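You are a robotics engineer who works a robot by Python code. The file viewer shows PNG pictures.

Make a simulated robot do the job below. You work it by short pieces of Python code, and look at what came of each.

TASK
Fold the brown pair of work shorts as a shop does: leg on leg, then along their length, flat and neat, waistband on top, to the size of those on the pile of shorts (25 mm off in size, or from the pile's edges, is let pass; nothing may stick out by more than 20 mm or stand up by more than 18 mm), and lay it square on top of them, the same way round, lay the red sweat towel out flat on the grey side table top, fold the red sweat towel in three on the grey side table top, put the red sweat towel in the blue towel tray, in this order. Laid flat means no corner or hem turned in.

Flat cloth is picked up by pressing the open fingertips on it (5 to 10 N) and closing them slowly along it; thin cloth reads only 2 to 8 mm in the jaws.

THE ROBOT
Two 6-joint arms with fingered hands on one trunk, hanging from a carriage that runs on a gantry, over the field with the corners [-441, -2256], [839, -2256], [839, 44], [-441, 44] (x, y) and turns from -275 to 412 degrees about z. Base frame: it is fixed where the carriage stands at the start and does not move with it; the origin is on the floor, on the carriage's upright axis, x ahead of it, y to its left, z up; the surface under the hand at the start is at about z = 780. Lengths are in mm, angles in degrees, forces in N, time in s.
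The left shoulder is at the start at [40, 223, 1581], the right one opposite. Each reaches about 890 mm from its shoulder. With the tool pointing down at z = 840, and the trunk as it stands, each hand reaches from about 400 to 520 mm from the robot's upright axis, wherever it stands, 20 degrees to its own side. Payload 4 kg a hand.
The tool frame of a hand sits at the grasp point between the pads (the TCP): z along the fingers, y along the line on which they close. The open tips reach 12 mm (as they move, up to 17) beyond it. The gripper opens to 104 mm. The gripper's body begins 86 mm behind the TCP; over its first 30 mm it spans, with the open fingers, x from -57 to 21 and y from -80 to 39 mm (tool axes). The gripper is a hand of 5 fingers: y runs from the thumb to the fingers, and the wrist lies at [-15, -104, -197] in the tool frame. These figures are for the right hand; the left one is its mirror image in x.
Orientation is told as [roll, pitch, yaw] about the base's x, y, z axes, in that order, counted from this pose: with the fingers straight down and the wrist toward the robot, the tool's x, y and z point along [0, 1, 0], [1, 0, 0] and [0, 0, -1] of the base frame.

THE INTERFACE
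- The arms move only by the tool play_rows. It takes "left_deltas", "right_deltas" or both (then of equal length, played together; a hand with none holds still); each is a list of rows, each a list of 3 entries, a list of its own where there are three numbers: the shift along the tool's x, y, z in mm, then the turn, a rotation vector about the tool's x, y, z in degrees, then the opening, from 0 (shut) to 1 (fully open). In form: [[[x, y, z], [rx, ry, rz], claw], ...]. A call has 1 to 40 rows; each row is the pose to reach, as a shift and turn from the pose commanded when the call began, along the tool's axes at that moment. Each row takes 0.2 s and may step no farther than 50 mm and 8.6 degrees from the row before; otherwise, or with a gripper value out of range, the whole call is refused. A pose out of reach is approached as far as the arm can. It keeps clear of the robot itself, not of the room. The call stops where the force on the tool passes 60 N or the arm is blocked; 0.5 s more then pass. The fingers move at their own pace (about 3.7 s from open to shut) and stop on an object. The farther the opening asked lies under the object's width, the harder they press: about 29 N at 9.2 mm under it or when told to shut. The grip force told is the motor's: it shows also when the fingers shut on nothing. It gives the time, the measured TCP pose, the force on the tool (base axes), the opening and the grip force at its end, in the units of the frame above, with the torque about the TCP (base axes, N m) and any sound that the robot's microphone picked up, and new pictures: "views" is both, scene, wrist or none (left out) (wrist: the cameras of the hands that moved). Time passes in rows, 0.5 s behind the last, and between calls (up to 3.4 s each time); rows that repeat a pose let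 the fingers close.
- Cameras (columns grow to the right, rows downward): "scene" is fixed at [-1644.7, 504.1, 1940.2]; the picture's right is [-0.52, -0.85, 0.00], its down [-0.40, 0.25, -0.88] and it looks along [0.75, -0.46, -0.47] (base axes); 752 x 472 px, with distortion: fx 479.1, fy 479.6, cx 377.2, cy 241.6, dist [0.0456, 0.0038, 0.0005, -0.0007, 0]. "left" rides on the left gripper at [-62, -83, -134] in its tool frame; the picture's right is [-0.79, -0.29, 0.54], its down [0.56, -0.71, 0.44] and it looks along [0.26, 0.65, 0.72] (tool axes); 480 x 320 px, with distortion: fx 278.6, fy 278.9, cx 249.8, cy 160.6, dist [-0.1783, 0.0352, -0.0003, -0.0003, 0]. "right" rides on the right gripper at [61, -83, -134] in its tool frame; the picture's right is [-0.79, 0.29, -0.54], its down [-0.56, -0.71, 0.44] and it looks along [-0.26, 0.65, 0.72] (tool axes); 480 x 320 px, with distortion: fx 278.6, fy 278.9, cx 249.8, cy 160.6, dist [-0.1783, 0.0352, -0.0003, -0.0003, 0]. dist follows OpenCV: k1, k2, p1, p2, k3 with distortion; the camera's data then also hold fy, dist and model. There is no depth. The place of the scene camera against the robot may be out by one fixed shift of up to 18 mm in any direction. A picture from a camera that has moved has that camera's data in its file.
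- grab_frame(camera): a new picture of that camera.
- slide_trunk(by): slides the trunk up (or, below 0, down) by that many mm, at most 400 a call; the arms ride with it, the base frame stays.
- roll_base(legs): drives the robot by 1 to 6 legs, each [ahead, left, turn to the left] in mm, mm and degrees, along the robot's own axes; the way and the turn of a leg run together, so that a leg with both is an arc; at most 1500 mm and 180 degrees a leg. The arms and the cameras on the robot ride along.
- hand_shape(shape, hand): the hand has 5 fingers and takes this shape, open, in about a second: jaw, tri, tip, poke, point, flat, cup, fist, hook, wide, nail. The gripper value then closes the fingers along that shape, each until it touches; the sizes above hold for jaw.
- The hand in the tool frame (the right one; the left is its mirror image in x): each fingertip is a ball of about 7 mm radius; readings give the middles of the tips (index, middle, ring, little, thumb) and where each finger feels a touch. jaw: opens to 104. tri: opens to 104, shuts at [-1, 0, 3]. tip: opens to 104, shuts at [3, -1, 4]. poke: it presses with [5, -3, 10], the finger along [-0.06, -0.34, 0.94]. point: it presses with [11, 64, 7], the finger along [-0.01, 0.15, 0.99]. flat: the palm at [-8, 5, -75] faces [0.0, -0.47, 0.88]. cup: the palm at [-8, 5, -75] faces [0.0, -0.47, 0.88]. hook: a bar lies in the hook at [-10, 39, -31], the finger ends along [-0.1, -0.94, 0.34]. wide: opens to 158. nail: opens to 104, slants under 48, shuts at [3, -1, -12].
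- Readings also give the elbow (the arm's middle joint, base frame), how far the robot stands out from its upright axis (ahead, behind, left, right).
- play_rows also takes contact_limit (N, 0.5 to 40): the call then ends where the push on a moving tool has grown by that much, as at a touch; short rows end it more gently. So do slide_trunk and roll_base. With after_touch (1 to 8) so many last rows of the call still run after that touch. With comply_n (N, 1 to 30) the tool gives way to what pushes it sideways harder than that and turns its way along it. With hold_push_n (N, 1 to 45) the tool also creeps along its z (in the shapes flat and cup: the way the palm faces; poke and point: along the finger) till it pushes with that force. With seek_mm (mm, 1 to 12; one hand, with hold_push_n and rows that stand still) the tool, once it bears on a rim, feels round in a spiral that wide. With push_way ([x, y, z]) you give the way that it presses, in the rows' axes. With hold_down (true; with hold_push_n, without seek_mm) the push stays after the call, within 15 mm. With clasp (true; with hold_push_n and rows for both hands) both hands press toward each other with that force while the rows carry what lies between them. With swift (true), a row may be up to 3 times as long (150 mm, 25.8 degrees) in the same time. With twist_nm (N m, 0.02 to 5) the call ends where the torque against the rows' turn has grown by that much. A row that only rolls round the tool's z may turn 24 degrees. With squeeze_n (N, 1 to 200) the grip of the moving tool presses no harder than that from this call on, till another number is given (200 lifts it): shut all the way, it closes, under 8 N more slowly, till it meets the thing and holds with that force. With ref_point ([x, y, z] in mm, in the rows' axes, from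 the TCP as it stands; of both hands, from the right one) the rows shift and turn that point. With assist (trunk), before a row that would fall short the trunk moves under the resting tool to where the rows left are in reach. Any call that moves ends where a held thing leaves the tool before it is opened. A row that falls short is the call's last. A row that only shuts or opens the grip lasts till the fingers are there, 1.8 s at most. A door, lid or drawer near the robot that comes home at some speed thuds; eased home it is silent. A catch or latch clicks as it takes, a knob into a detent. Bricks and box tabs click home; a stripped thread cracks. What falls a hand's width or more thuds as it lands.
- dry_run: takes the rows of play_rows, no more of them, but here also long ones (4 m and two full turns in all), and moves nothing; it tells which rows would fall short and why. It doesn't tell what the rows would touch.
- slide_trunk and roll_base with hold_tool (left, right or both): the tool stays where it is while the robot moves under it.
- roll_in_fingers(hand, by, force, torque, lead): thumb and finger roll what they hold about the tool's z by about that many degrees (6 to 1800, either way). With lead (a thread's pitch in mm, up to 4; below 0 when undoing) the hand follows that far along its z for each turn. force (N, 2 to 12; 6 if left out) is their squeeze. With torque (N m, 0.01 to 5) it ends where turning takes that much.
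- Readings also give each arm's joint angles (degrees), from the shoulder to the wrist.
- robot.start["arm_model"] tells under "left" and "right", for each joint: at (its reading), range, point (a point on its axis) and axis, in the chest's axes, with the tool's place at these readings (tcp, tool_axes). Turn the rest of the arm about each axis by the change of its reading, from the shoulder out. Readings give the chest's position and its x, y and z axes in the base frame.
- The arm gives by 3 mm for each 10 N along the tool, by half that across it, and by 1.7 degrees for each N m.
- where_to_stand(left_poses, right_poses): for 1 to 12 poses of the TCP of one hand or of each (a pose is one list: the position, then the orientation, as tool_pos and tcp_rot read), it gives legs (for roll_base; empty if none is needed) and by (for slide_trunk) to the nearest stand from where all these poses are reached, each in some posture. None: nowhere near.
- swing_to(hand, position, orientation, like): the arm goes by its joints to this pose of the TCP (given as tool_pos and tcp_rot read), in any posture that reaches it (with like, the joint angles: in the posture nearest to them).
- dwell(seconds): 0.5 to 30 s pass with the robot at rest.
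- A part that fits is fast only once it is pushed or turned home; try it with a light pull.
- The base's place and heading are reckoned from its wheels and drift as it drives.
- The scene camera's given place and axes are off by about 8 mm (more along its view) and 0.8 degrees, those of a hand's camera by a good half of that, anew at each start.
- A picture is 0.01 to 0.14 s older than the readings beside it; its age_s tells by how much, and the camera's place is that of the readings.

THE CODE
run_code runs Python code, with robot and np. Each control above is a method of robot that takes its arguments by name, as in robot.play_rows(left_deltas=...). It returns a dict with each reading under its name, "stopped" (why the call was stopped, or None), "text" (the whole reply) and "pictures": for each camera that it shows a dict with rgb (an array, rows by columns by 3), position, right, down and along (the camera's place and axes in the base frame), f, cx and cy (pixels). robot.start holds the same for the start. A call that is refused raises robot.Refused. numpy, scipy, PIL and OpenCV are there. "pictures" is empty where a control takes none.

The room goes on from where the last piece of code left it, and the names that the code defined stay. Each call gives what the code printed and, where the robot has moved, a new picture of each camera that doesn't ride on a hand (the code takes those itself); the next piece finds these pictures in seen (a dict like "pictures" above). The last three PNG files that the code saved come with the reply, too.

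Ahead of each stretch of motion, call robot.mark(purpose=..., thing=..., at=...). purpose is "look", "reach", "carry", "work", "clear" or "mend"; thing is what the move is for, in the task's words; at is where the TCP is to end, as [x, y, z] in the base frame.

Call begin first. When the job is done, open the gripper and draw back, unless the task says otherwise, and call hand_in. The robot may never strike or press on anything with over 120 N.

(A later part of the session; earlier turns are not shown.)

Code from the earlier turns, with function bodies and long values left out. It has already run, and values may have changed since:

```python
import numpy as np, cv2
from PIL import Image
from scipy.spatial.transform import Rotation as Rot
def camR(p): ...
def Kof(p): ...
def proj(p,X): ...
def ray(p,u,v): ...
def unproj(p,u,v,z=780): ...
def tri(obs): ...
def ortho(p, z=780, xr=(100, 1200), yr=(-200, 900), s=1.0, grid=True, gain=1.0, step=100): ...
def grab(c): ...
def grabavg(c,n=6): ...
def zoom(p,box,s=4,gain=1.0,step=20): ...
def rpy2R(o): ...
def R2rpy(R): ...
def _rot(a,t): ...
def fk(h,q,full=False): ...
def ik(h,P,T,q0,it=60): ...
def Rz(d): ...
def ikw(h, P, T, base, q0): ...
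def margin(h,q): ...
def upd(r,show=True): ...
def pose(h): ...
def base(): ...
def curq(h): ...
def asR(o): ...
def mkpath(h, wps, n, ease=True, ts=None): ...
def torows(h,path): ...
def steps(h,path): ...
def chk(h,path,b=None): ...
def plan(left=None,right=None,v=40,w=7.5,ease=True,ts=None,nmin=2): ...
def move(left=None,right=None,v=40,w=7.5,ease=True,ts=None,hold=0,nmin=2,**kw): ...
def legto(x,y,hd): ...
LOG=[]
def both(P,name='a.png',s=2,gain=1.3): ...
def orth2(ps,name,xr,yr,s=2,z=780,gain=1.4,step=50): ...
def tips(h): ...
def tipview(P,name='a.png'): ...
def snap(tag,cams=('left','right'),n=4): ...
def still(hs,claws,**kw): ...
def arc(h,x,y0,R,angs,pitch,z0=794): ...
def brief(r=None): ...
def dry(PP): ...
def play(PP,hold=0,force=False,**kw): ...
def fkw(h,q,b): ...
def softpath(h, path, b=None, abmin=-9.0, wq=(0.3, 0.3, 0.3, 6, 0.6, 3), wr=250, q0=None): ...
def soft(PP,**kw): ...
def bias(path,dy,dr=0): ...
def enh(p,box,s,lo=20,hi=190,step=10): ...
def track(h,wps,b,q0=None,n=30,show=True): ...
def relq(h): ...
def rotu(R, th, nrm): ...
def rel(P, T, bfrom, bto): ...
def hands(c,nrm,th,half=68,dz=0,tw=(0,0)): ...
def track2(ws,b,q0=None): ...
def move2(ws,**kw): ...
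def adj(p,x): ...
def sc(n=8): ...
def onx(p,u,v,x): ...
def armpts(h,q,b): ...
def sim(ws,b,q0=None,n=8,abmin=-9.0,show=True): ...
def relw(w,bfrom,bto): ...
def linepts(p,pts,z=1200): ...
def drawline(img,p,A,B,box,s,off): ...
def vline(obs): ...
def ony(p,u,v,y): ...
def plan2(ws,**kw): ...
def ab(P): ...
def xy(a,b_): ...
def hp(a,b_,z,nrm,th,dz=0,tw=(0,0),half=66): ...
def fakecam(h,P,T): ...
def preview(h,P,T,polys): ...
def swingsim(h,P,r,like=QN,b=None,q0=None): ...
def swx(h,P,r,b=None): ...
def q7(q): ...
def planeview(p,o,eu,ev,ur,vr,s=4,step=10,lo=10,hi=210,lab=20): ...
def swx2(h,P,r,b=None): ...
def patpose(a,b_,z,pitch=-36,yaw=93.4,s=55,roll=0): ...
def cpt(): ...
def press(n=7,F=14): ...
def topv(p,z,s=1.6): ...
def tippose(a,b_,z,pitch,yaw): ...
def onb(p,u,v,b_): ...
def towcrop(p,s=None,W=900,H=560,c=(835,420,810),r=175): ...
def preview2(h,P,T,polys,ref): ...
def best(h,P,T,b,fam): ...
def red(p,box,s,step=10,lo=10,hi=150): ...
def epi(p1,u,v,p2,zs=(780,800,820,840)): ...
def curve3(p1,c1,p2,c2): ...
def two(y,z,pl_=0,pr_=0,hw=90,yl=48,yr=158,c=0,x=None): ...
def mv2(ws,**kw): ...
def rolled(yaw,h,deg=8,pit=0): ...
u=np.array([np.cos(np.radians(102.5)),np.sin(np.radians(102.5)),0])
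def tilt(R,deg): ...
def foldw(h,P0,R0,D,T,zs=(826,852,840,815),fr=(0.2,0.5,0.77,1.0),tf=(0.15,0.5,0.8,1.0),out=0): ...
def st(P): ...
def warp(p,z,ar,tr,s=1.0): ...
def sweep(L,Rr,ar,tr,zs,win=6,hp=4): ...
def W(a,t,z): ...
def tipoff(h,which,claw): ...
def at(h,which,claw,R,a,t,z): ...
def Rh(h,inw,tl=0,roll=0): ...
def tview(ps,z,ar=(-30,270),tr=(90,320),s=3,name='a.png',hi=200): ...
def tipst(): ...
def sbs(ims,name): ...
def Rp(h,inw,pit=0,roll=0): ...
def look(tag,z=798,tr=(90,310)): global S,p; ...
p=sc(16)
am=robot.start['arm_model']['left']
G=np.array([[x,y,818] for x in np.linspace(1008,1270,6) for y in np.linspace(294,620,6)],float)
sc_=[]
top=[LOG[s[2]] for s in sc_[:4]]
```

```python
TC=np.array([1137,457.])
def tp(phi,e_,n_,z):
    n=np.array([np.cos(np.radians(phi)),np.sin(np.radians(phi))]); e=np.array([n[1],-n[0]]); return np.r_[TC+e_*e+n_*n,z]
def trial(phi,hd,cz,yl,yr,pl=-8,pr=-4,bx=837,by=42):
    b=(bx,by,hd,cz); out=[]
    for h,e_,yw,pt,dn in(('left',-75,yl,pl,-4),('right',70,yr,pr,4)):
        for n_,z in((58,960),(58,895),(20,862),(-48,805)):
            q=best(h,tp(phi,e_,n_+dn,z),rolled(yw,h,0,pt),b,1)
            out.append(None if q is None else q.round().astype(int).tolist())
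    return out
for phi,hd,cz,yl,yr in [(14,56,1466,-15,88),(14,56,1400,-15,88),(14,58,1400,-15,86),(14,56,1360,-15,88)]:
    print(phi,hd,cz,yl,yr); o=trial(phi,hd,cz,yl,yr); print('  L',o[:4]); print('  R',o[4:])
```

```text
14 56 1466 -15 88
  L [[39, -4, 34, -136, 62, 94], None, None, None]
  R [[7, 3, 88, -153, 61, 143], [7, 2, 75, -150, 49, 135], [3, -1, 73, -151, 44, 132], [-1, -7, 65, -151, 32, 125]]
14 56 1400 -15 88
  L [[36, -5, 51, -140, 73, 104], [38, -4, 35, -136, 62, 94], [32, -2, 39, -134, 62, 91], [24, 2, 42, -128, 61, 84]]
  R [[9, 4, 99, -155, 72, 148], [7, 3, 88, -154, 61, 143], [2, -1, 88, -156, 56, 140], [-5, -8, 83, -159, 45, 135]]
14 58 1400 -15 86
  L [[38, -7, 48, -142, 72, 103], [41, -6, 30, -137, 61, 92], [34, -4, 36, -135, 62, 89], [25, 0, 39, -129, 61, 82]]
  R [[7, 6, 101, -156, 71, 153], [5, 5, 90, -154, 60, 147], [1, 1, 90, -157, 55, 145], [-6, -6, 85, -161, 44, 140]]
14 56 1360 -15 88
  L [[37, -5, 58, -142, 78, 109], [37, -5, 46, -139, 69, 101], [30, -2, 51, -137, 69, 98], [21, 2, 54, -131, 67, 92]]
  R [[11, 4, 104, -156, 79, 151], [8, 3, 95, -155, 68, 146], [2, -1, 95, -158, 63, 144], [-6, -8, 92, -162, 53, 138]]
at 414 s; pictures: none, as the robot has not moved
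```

```python
b2=(*base()[:3],1400.)
def Ry(h,yaw,pit): return rolled(yaw,h,0,pit)
GL=at('left','thumb',0.54,Ry('left',74,-6.5),24,116,788.5); GR=at('right','thumb',0.57,Ry('right',141,-6.5),216,134,788.5)
for h,G_ in(('left',GL),('right',GR)):
    P,R,c=G_; print(h,[(st(P+R@tipoff(h,k,c)).tolist(),(P+R@tipoff(h,k,c))[2].round()) for k in('thumb','index','middle')], best(h,P,R,b2,1))
robot.mark(purpose='reach',thing='red sweat towel (folded; near fold)',at=GL[0].round().tolist())
r=upd(robot.slide_trunk(by=-66))
Wp={h:[(G_[0]+[0,0,22]-u*3,G_[1],G_[2]),G_] for h,G_ in(('left',GL),('right',GR))}
for h in Wp: track(h,Wp[h],base())
PP=plan(**Wp,v=10,nmin=7); print(len(PP['left']),dry(PP))
r=play(PP); tipst(); look('pick1',792)
```

```text
left [([24.0, 116.0], np.float64(788.0)), ([65.0, 174.0], np.float64(796.0)), ([49.0, 183.0], np.float64(796.0))] [ -29.3   -2.7   98.  -146.2   34.7  126.5]
right [([216.0, 134.0], np.float64(788.0)), ([163.0, 187.0], np.float64(796.0)), ([178.0, 198.0], np.float64(797.0))] [ -25.    -2.6   95.  -142.    40.9  117.3]
t 415.3 stopped None base [672.2, -110.9, 103.0] chest [672.3, -110.9, 1400.2]
  left [499.5, 152.8, 834.2] [0.0, -2.1, 68.6] F [-0.8, 0.3, 0.4] w 45.2 g 0.1 q [-27.3, 3.5, 0.0, 107.7, -149.8, 49.5, 134.5]
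  right [701.8, 212.2, 834.4] [0.3, -2.3, 136.2] F [-0.5, -0.4, -0.3] w 46.0 g 0.0 q [-25.6, 1.9, 0.0, 106.7, -151.4, 49.8, 135.8]
left [526.6 152.1 817.7] [-0.  -6.5 74. ] q [ -30.9   -2.6  103.6 -148.9   38.1  130. ] err 0.0 min|q5| 38 minab -3 dq 0
left [526.  155.1 795.7] [-0.  -6.5 74. ] q [ -29.3   -2.7   98.  -146.1   34.7  126.5] err 0.0 min|q5| 35 minab -3 dq 0
right [672.1 200.6 817.9] [  0.   -6.5 141. ] q [ -26.5   -2.6  100.5 -144.5   44.2  120.8] err 0.0 min|q5| 44 minab -3 dq 1
right [671.5 203.6 795.9] [  0.   -6.5 141. ] q [ -24.9   -2.7   95.  -141.9   40.9  117.3] err 0.0 min|q5| 41 minab -3 dq 0
9 []
t 417.6 stopped None base [672.2, -111.0, 103.0] chest [672.3, -111.1, 1400.3]
  left [526.6, 155.1, 796.5] [-0.2, -6.6, 73.6] F [-0.2, -1.0, 4.5] w 55.2 g 0.0 q [-29.1, -2.7, 0.0, 97.9, -145.6, 35.1, 126.0]
  right [671.5, 204.0, 796.4] [0.0, -6.4, 141.1] F [-0.3, -1.2, 4.2] w 58.0 g 0.0 q [-24.9, -2.6, 0.0, 95.1, -142.1, 41.1, 117.5]
  !! left_touch [None, None, None, None, [-3.2, -39.9, 12.3]]
  !! right_touch [None, None, None, None, [2.8, -42.0, 11.5]]
left [(66, 174, 796), (50, 182, 796), (33, 191, 800), (13, 201, 812), (24, 116, 790)]
right [(163, 186, 796), (179, 197, 796), (193, 209, 800), (210, 222, 813), (216, 134, 789)]
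at 418 s; pictures: scene, b.png, a.png, c.png
```

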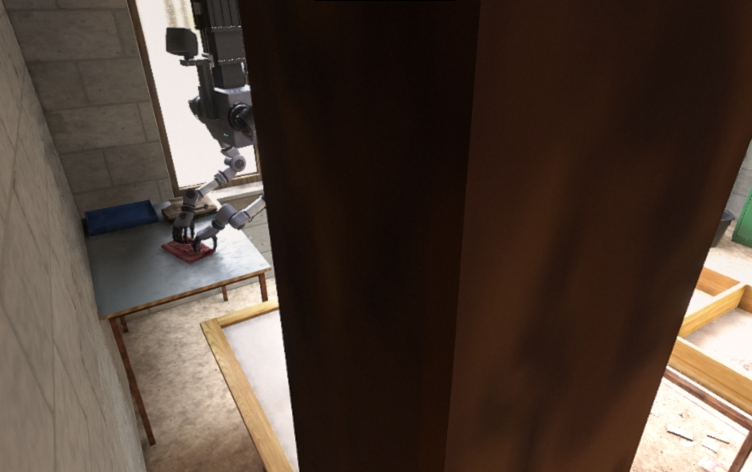

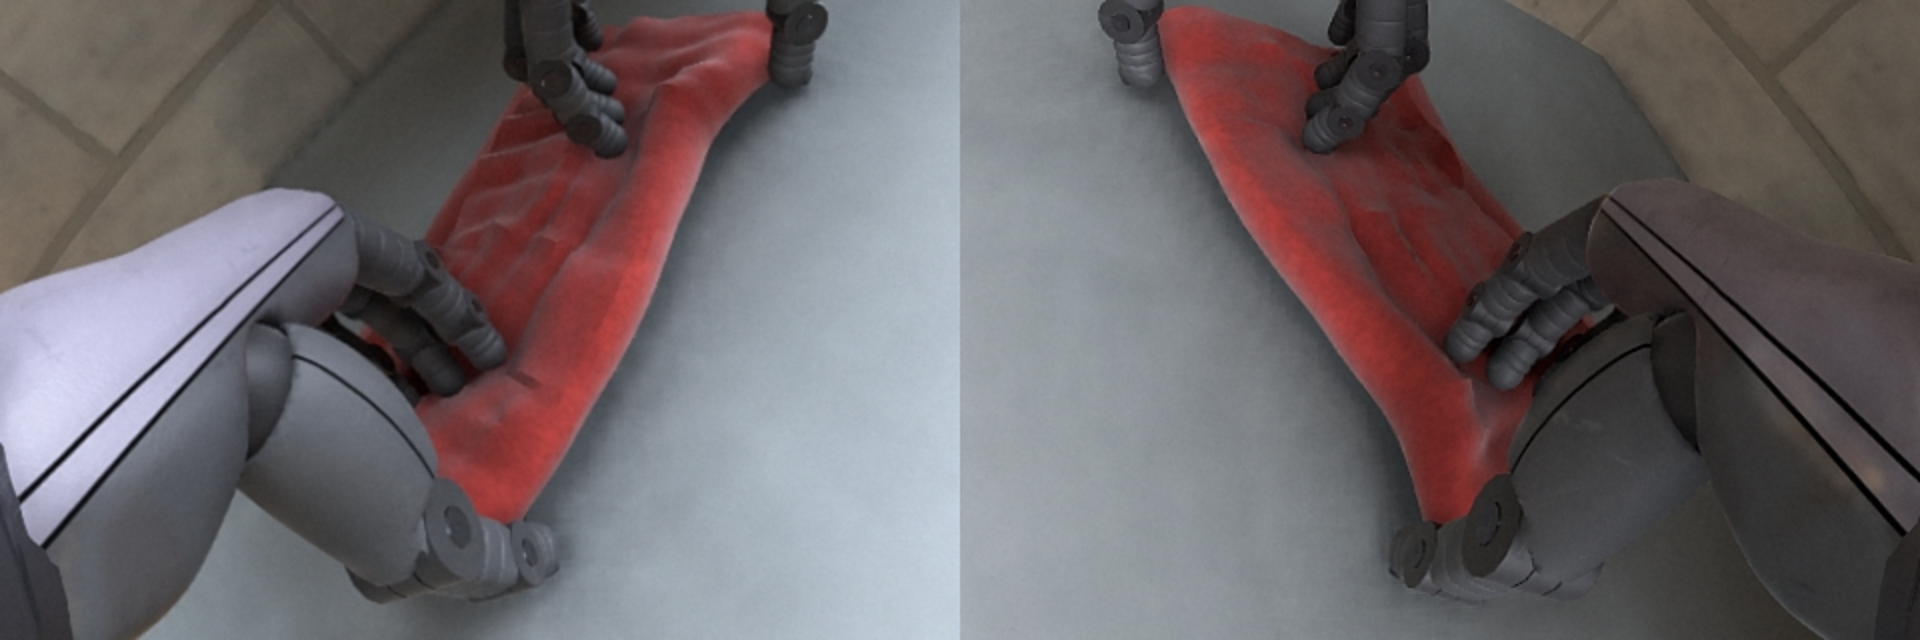

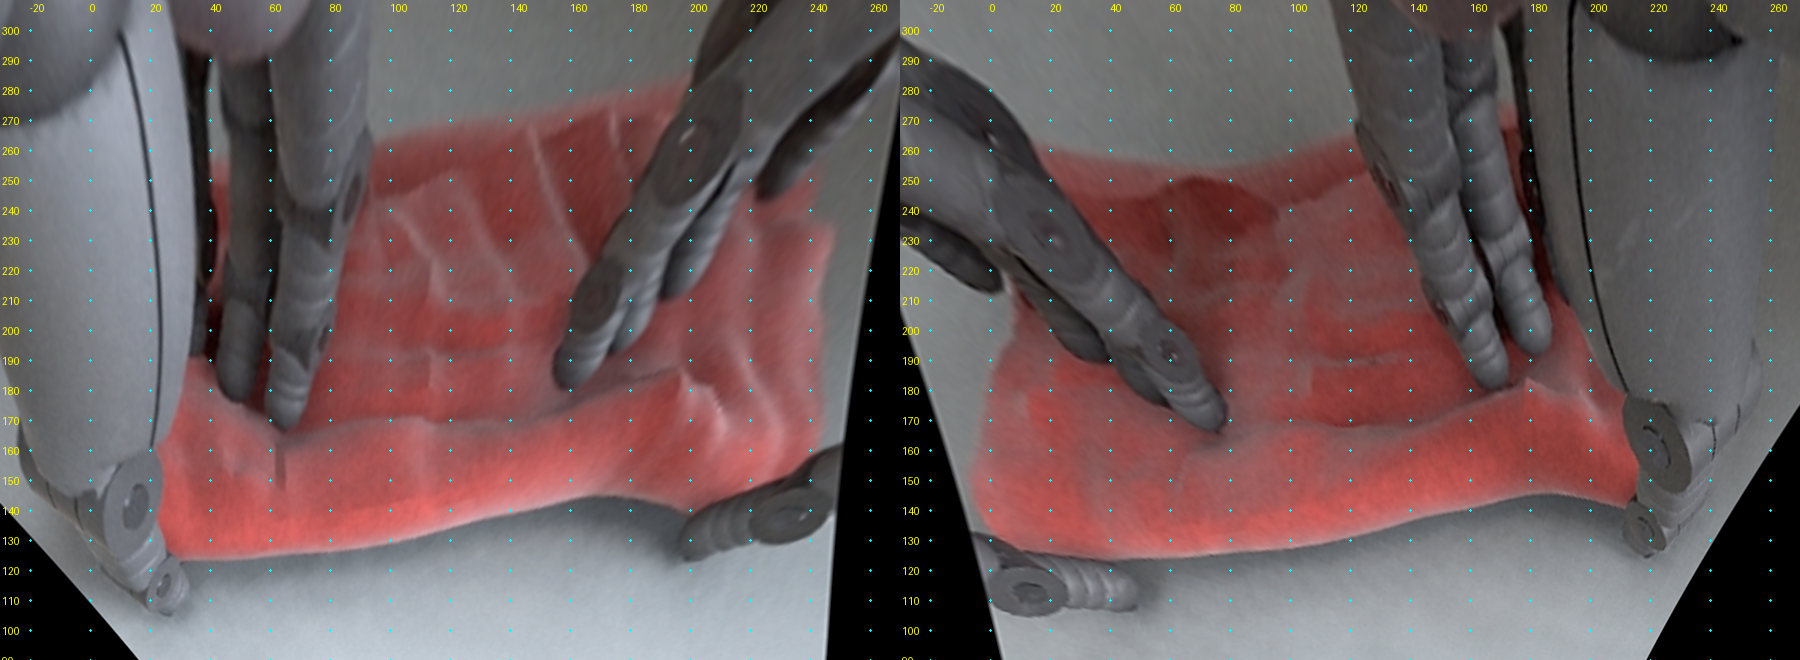

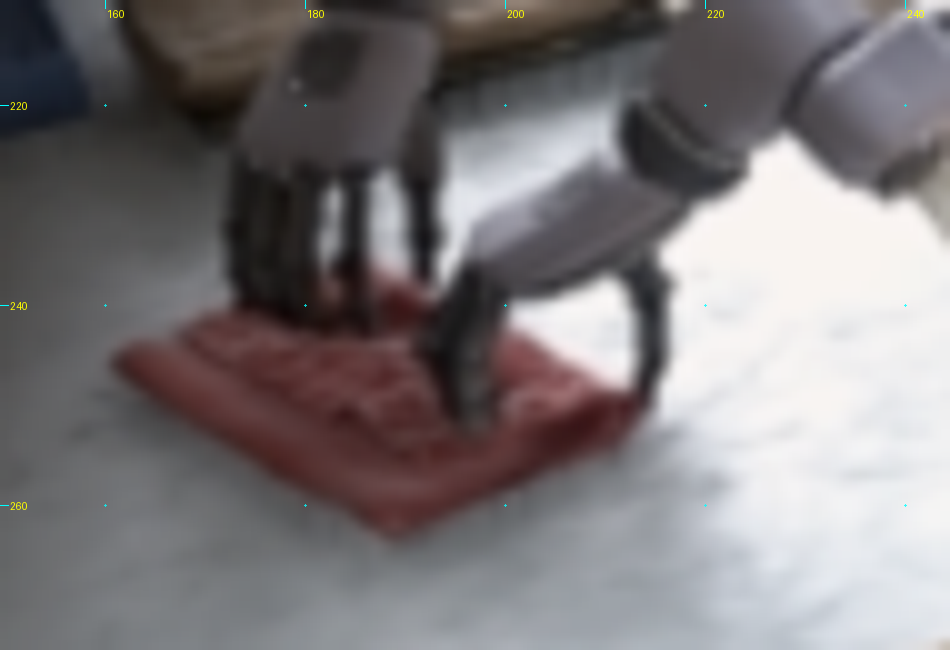

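```python
Wp={}
for h,yw,c0,a0,a1,t0,t1 in(('left',74,0.54,65,54,174,172),('right',141,0.57,163,178,186,188)):
    Wp[h]=[at(h,'index',c0*0.6,Ry(h,yw,-6.5),a0+(a1-a0)*.4,t0,795.5),at(h,'index',0.1,Ry(h,yw,-10),a1,t1,795)]
    P,R,c=Wp[h][-1]; Wp[h].append((P,R,0.0)); print(h,st(P),P[2],[(st(P+R@tipoff(h,k,c)).tolist(),(P+R@tipoff(h,k,c))[2].round()) for k in('thumb','index','middle')])
    track(h,Wp[h],base(),show=False)
PP=plan(**Wp,nmin=12,ease=False,ts=[0.22,0.45,0.55]); print(len(PP['left']),dry(PP))
r=play(PP,hold=2); tipst(); look('pick2',795)
```

```text
left [ 40. 164.] 796.5369376050763 [([35.0, 154.0], np.float64(791.0)), ([54.0, 172.0], np.float64(795.0)), ([38.0, 181.0], np.float64(795.0))]
right [193. 183.] 796.5369376050763 [([200.0, 174.0], np.float64(791.0)), ([178.0, 188.0], np.float64(795.0)), ([192.0, 199.0], np.float64(795.0))]
12 []
t 421.0 stopped None base [672.2, -110.9, 103.0] chest [672.1, -110.8, 1400.2]
  left [522.0, 173.1, 797.3] [0.2, -10.2, 74.1] F [4.1, 1.5, 5.2] w 12.0 g 28.3 q [-27.7, -2.7, 0.0, 94.7, -139.1, 31.1, 120.1]
  right [664.8, 223.4, 798.1] [0.3, -10.2, 141.0] F [-6.1, -2.8, 5.6] w 11.2 g 28.8 q [-22.8, -2.3, 0.0, 91.5, -135.2, 38.4, 112.1]
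left [(54, 174, 795), (39, 184, 796), (22, 187, 799), (5, 192, 811), (40, 161, 797)]
right [(176, 190, 797), (189, 201, 798), (205, 209, 800), (222, 217, 812), (193, 181, 797)]
at 421 s; pictures: scene, b.png, a.png, c.png
```

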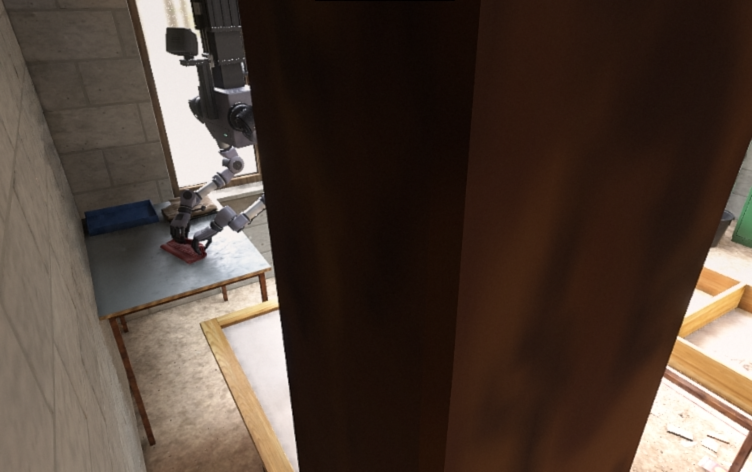

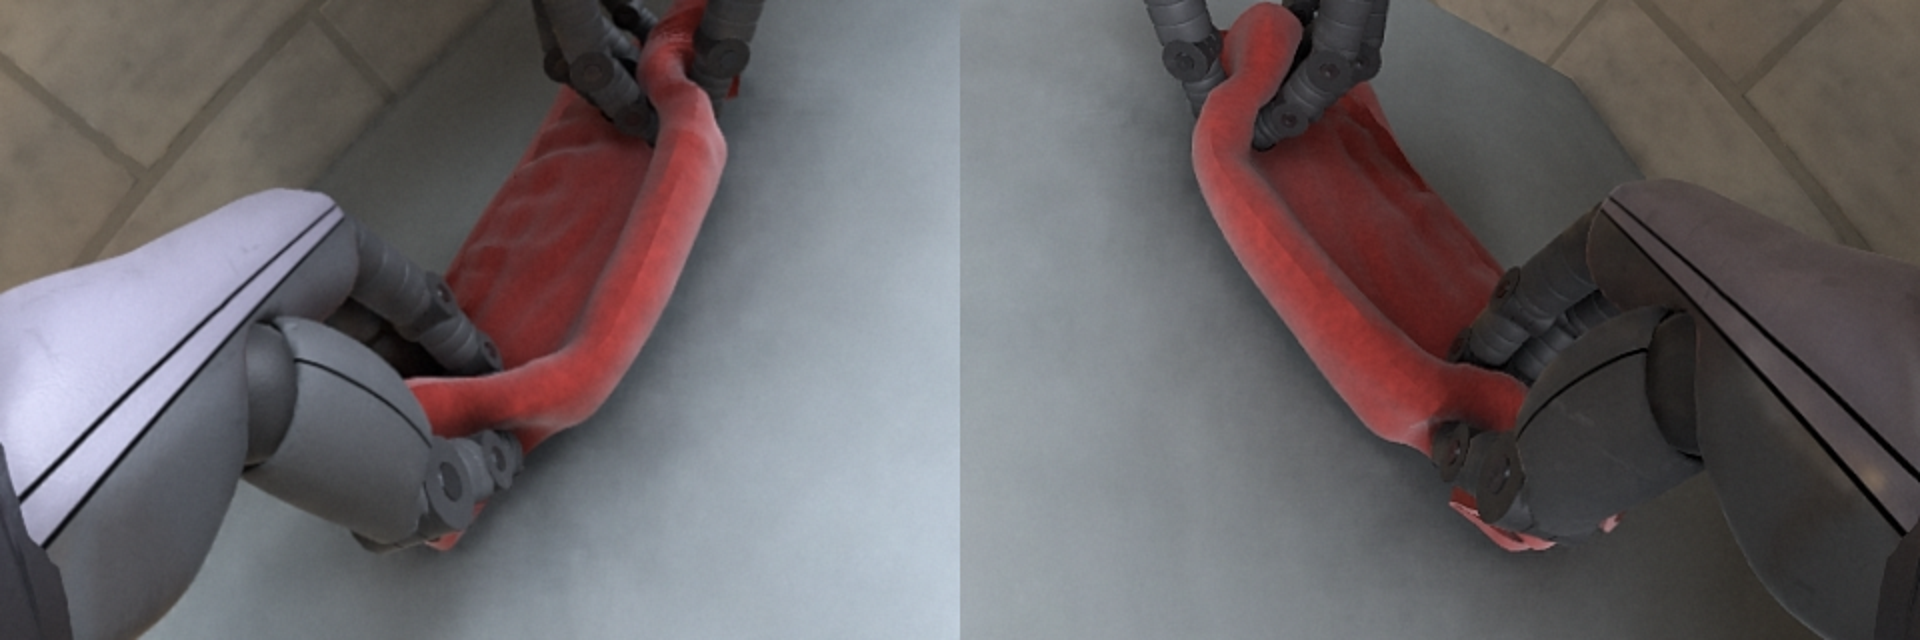

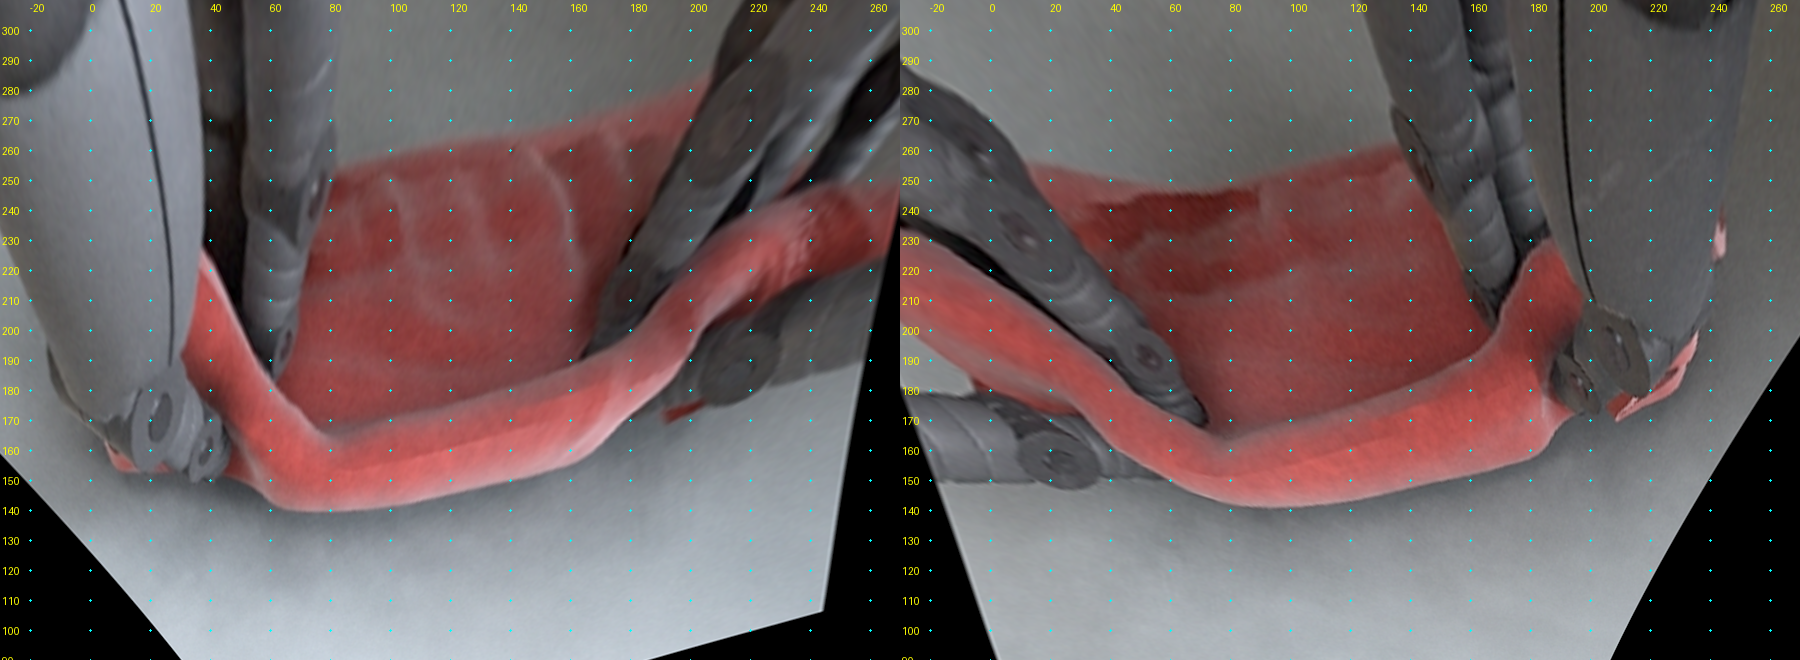

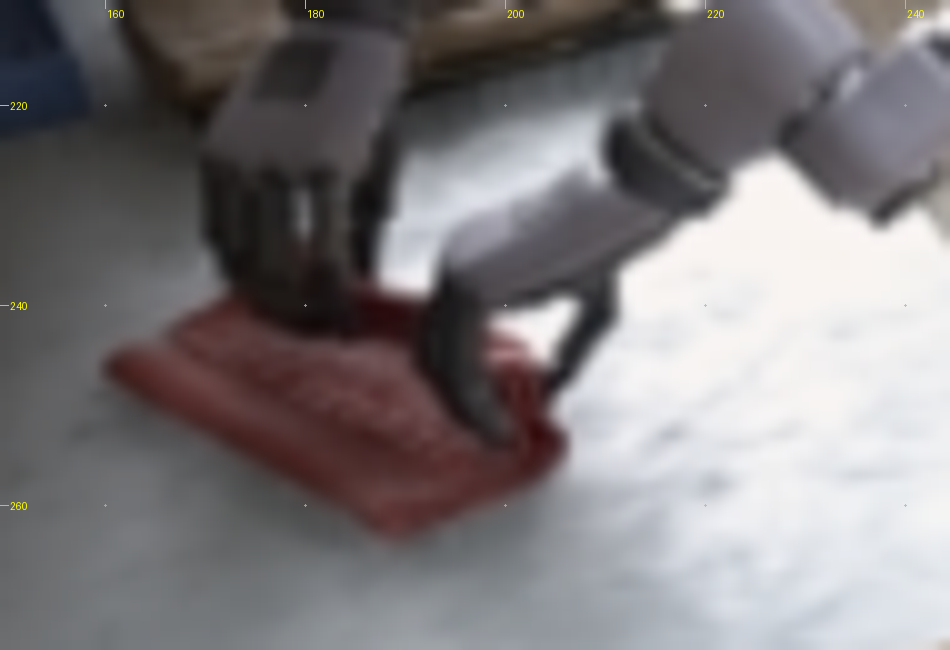

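```python
Wp={}
for h,yw,a1,t0 in(('left',74,43,164),('right',141,190,183)):
    Wp[h]=[(W(a1,t0+28,842),Ry(h,yw,-9),0),(W(a1,t0+66,890),Ry(h,yw,-8),0),(W(a1,t0+80,945),Ry(h,yw,-7),0)]
    track(h,Wp[h],base())
robot.mark(purpose='carry',thing='red sweat towel (folded) to the blue towel tray',at=Wp['left'][-1][0].round().tolist())
PP=plan(**Wp,v=19,nmin=11); print(len(PP['left']),dry(PP))
r=play(PP); tipst()
S=snap('lift1'); p=sc(12)
Image.fromarray(np.hstack([S['left']['rgb'],S['right']['rgb']])).resize((1920,640),Image.BICUBIC).save('b.png')
zoom(p,(140,190,235,275),10,1.5).save('c.png')
```

```text
left [518.4 199.8 842. ] [ 0. -9. 74.] q [ -24.9   -2.3  104.  -150.    41.8  133.4] err 0.0 min|q5| 31 minab -3 dq 1
left [510.2 236.9 890. ] [ 0. -8. 74.] q [ -18.7   -2.3  110.4 -156.3   53.6  141.9] err 0.0 min|q5| 42 minab -2 dq 0
left [507.2 250.5 945. ] [ 0. -7. 74.] q [ -14.7   -2.7  118.6 -160.1   65.8  147.5] err 0.0 min|q5| 54 minab -3 dq 0
right [657.8 250.1 842. ] [  0.  -9. 141.] q [ -19.7   -2.1   99.8 -144.7   47.5  124. ] err 0.0 min|q5| 39 minab -2 dq 0
right [649.6 287.2 890. ] [  0.  -8. 141.] q [ -13.4   -1.9  105.2 -150.5   58.   132.8] err 0.0 min|q5| 48 minab -2 dq 0
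right [646.6 300.9 945. ] [  0.  -7. 141.] q [  -9.3   -2.1  113.  -154.4   69.2  139.3] err 0.0 min|q5| 58 minab -2 dq 0
13 []
t 424.1 stopped None base [672.2, -110.9, 103.0] chest [672.3, -110.9, 1400.2]
  left [506.4, 250.6, 943.2] [0.1, -7.1, 74.2] F [1.4, 0.6, 0.2] w 11.2 g 28.9 q [-14.8, -2.7, 0.0, 118.3, -160.1, 65.3, 147.4]
  right [647.0, 300.8, 943.0] [-0.4, -7.0, 141.2] F [-2.1, -0.6, -0.8] w 8.4 g 29.4 q [-9.5, -2.2, 0.0, 112.9, -154.6, 68.7, 138.8]
left [(56, 253, 941), (40, 262, 942), (23, 266, 944), (6, 272, 956), (41, 240, 943)]
right [(176, 270, 941), (189, 281, 942), (206, 287, 943), (221, 296, 956), (193, 260, 943)]
at 425 s; pictures: scene, b.png, c.png
```

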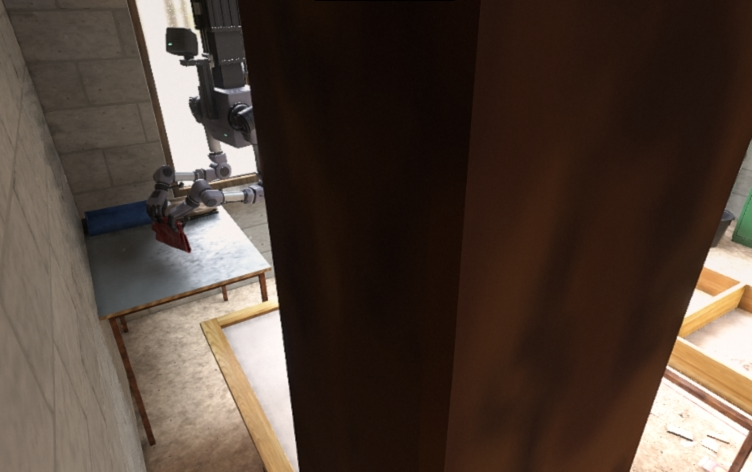

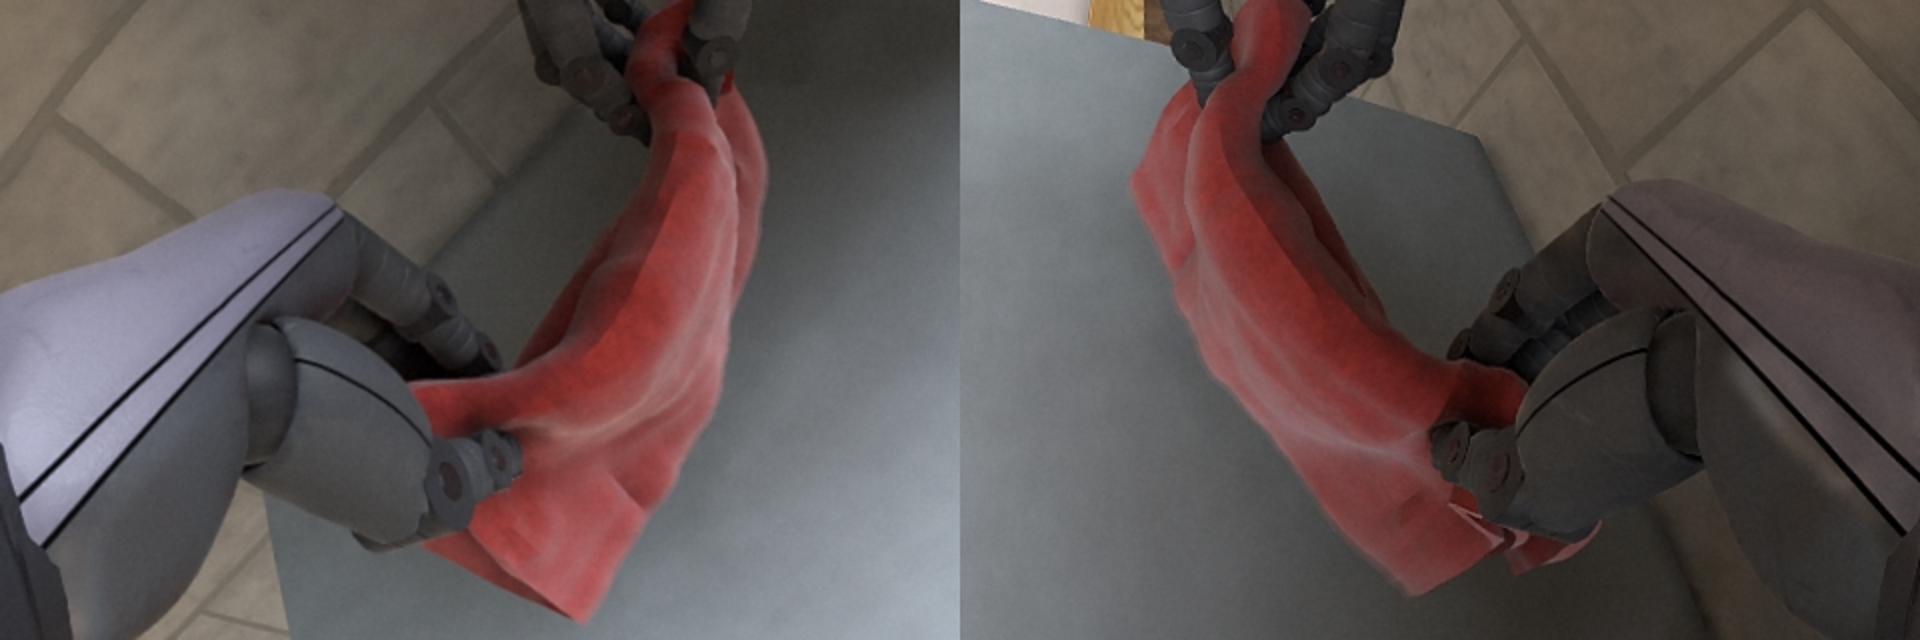

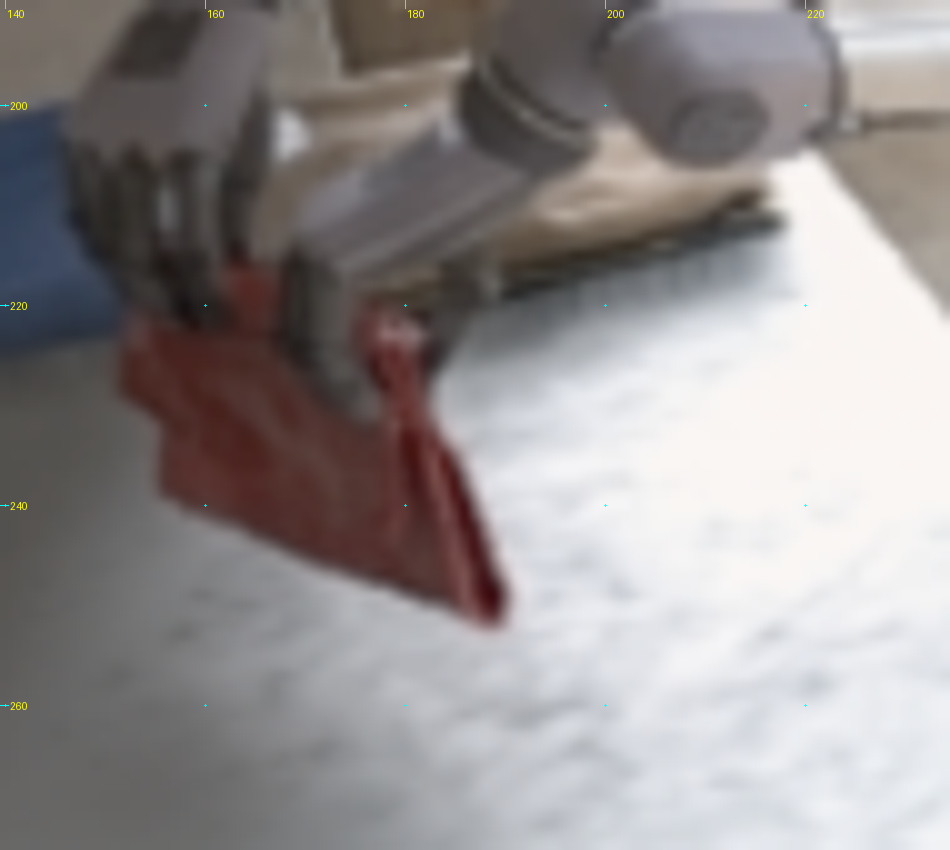

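```python
X,e=tri([(S['left'],291,311),(S['right'],86,91),(p,188.5,252)]); print('bottom-left',st(X),X[2].round(),e)
X2,e=tri([(S['left'],383,85),(S['right'],226,297)]); print('bottom-right',st(X2),X2[2].round(),e)
PL,RL0=pose('left'); PR,RR0=pose('right')
b0=base(); b1=(837,42,56,b0[3])
def moved(P,R,b0,b1):
    Q=Rz(b1[2]-b0[2]); return np.r_[b1[:2],0]+Q@(P-np.r_[b0[:2],0]),Q@R
print('after drive',moved(PL,RL0,b0,b1)[0],moved(PR,RR0,b0,b1)[0], 'sep',np.linalg.norm(PL-PR))
leg=legto(837,42,56); print(leg)
phi=14; eax=np.array([np.sin(np.radians(phi)),-np.cos(np.radians(phi)),0])
def Rt(h,yaw,pit,tl): return Rot.from_rotvec(eax*np.radians(tl)).as_matrix()@Ry(h,yaw,pit)
for h,e_,yw,dn in(('left',-76,-18,-3),('right',71,88,3)):
    wps=[(tp(phi,e_,58+dn,950),Rt(h,yw,-6,8)),(tp(phi,e_,50+dn,892),Rt(h,yw,-6,10)),(tp(phi,e_,15+dn,855),Rt(h,yw,-6,8)),(tp(phi,e_,-33+dn,806),Rt(h,yw,-8,0))]
    track(h,wps,b1)
```

```text
bottom-left [ -3. 242.] 833.0 [array([-2.4, -1.6]), array([0.3, 1.5]), array([ 0.7, -0.1])]
bottom-right [237. 286.] 844.0 [array([0.2, 0.1]), array([ 0.2, -0.2])]
after drive [988.2 409.9 943.2] [1120.8  341.3  943. ] sep 149.29313447041028
[185.5115717487264, -137.9126012897414, -47.0]
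left [1172.  544.  950.] [  4.3 -12.8 -18.7] q [  34.3   -3.9   50.  -134.1   69.3   94.8] err 0.2 min|q5| 66 minab -4 dq 4
left [1164.2  542.1  892. ] [  5.5 -14.4 -19. ] q [  33.8   -3.2   38.4 -127.3   61.    82.8] err 0.0 min|q5| 61 minab -4 dq 0
left [1130.3  533.6  855. ] [  4.3 -12.8 -18.7] q [  30.1   -1.4   38.6 -126.3   60.7   80.3] err 0.0 min|q5| 61 minab -3 dq 0
left [1083.7  522.   806. ] [ -0.  -8. -18.] q [  28.5    0.9   34.1 -127.6   60.7   79.3] err 0.0 min|q5| 61 minab -1 dq 0
right [1213.4  402.9  950. ] [-7.8 -8.1 89. ] q [   3.8    1.5  101.5 -159.5   63.4  143.2] err 0.0 min|q5| 63 minab -2 dq 0
right [1205.6  400.9  892. ] [-9.7 -8.7 89.2] q [   0.6   -0.4   93.6 -159.6   51.8  137.6] err 0.0 min|q5| 52 minab -0 dq 0
right [1171.6  392.5  855. ] [-7.8 -8.1 89. ] q [  -2.9   -3.5   90.1 -159.6   46.7  134.8] err 0.0 min|q5| 47 minab -3 dq 0
right [1125.1  380.9  806. ] [ 0. -8. 88.] q [  -5.2   -5.4   81.3 -151.5   40.8  129.7] err 0.0 min|q5| 41 minab -5 dq 0
at 425 s; pictures: none, as the robot has not moved
```

```python
robot.mark(purpose='carry',thing='red sweat towel (folded) to the blue towel tray',at=[988,410,943])
r=upd(robot.roll_base(legs=[leg]))
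S=snap('attray',n=8); p=sc(12)
Image.fromarray(np.hstack([S['left']['rgb'],S['right']['rgb']])).resize((1920,640),Image.BICUBIC).save('b.png')
orth2([S['left'],S['right']],'a.png',(960,1330),(240,670),s=2,z=814,gain=1.8)
zoom(p,(70,150,220,260),7,1.6).save('c.png')
```

```text
t 428.0 stopped None base [838.7, 42.9, 55.2] chest [836.4, 38.9, 1400.2]
  left [992.4, 404.0, 942.8] [0.1, -6.6, 26.4] F [1.9, -0.2, 0.0] w 7.2 g 29.1 q [-14.6, -2.9, 0.0, 118.4, -160.6, 66.0, 147.5]
  right [1124.1, 333.8, 942.5] [-0.4, -7.0, 93.5] F [-2.3, 1.6, -0.3] w 8.0 g 29.4 q [-9.6, -2.1, 0.0, 112.9, -154.4, 68.6, 138.8]
at 428 s; pictures: scene, b.png, a.png, c.png
```

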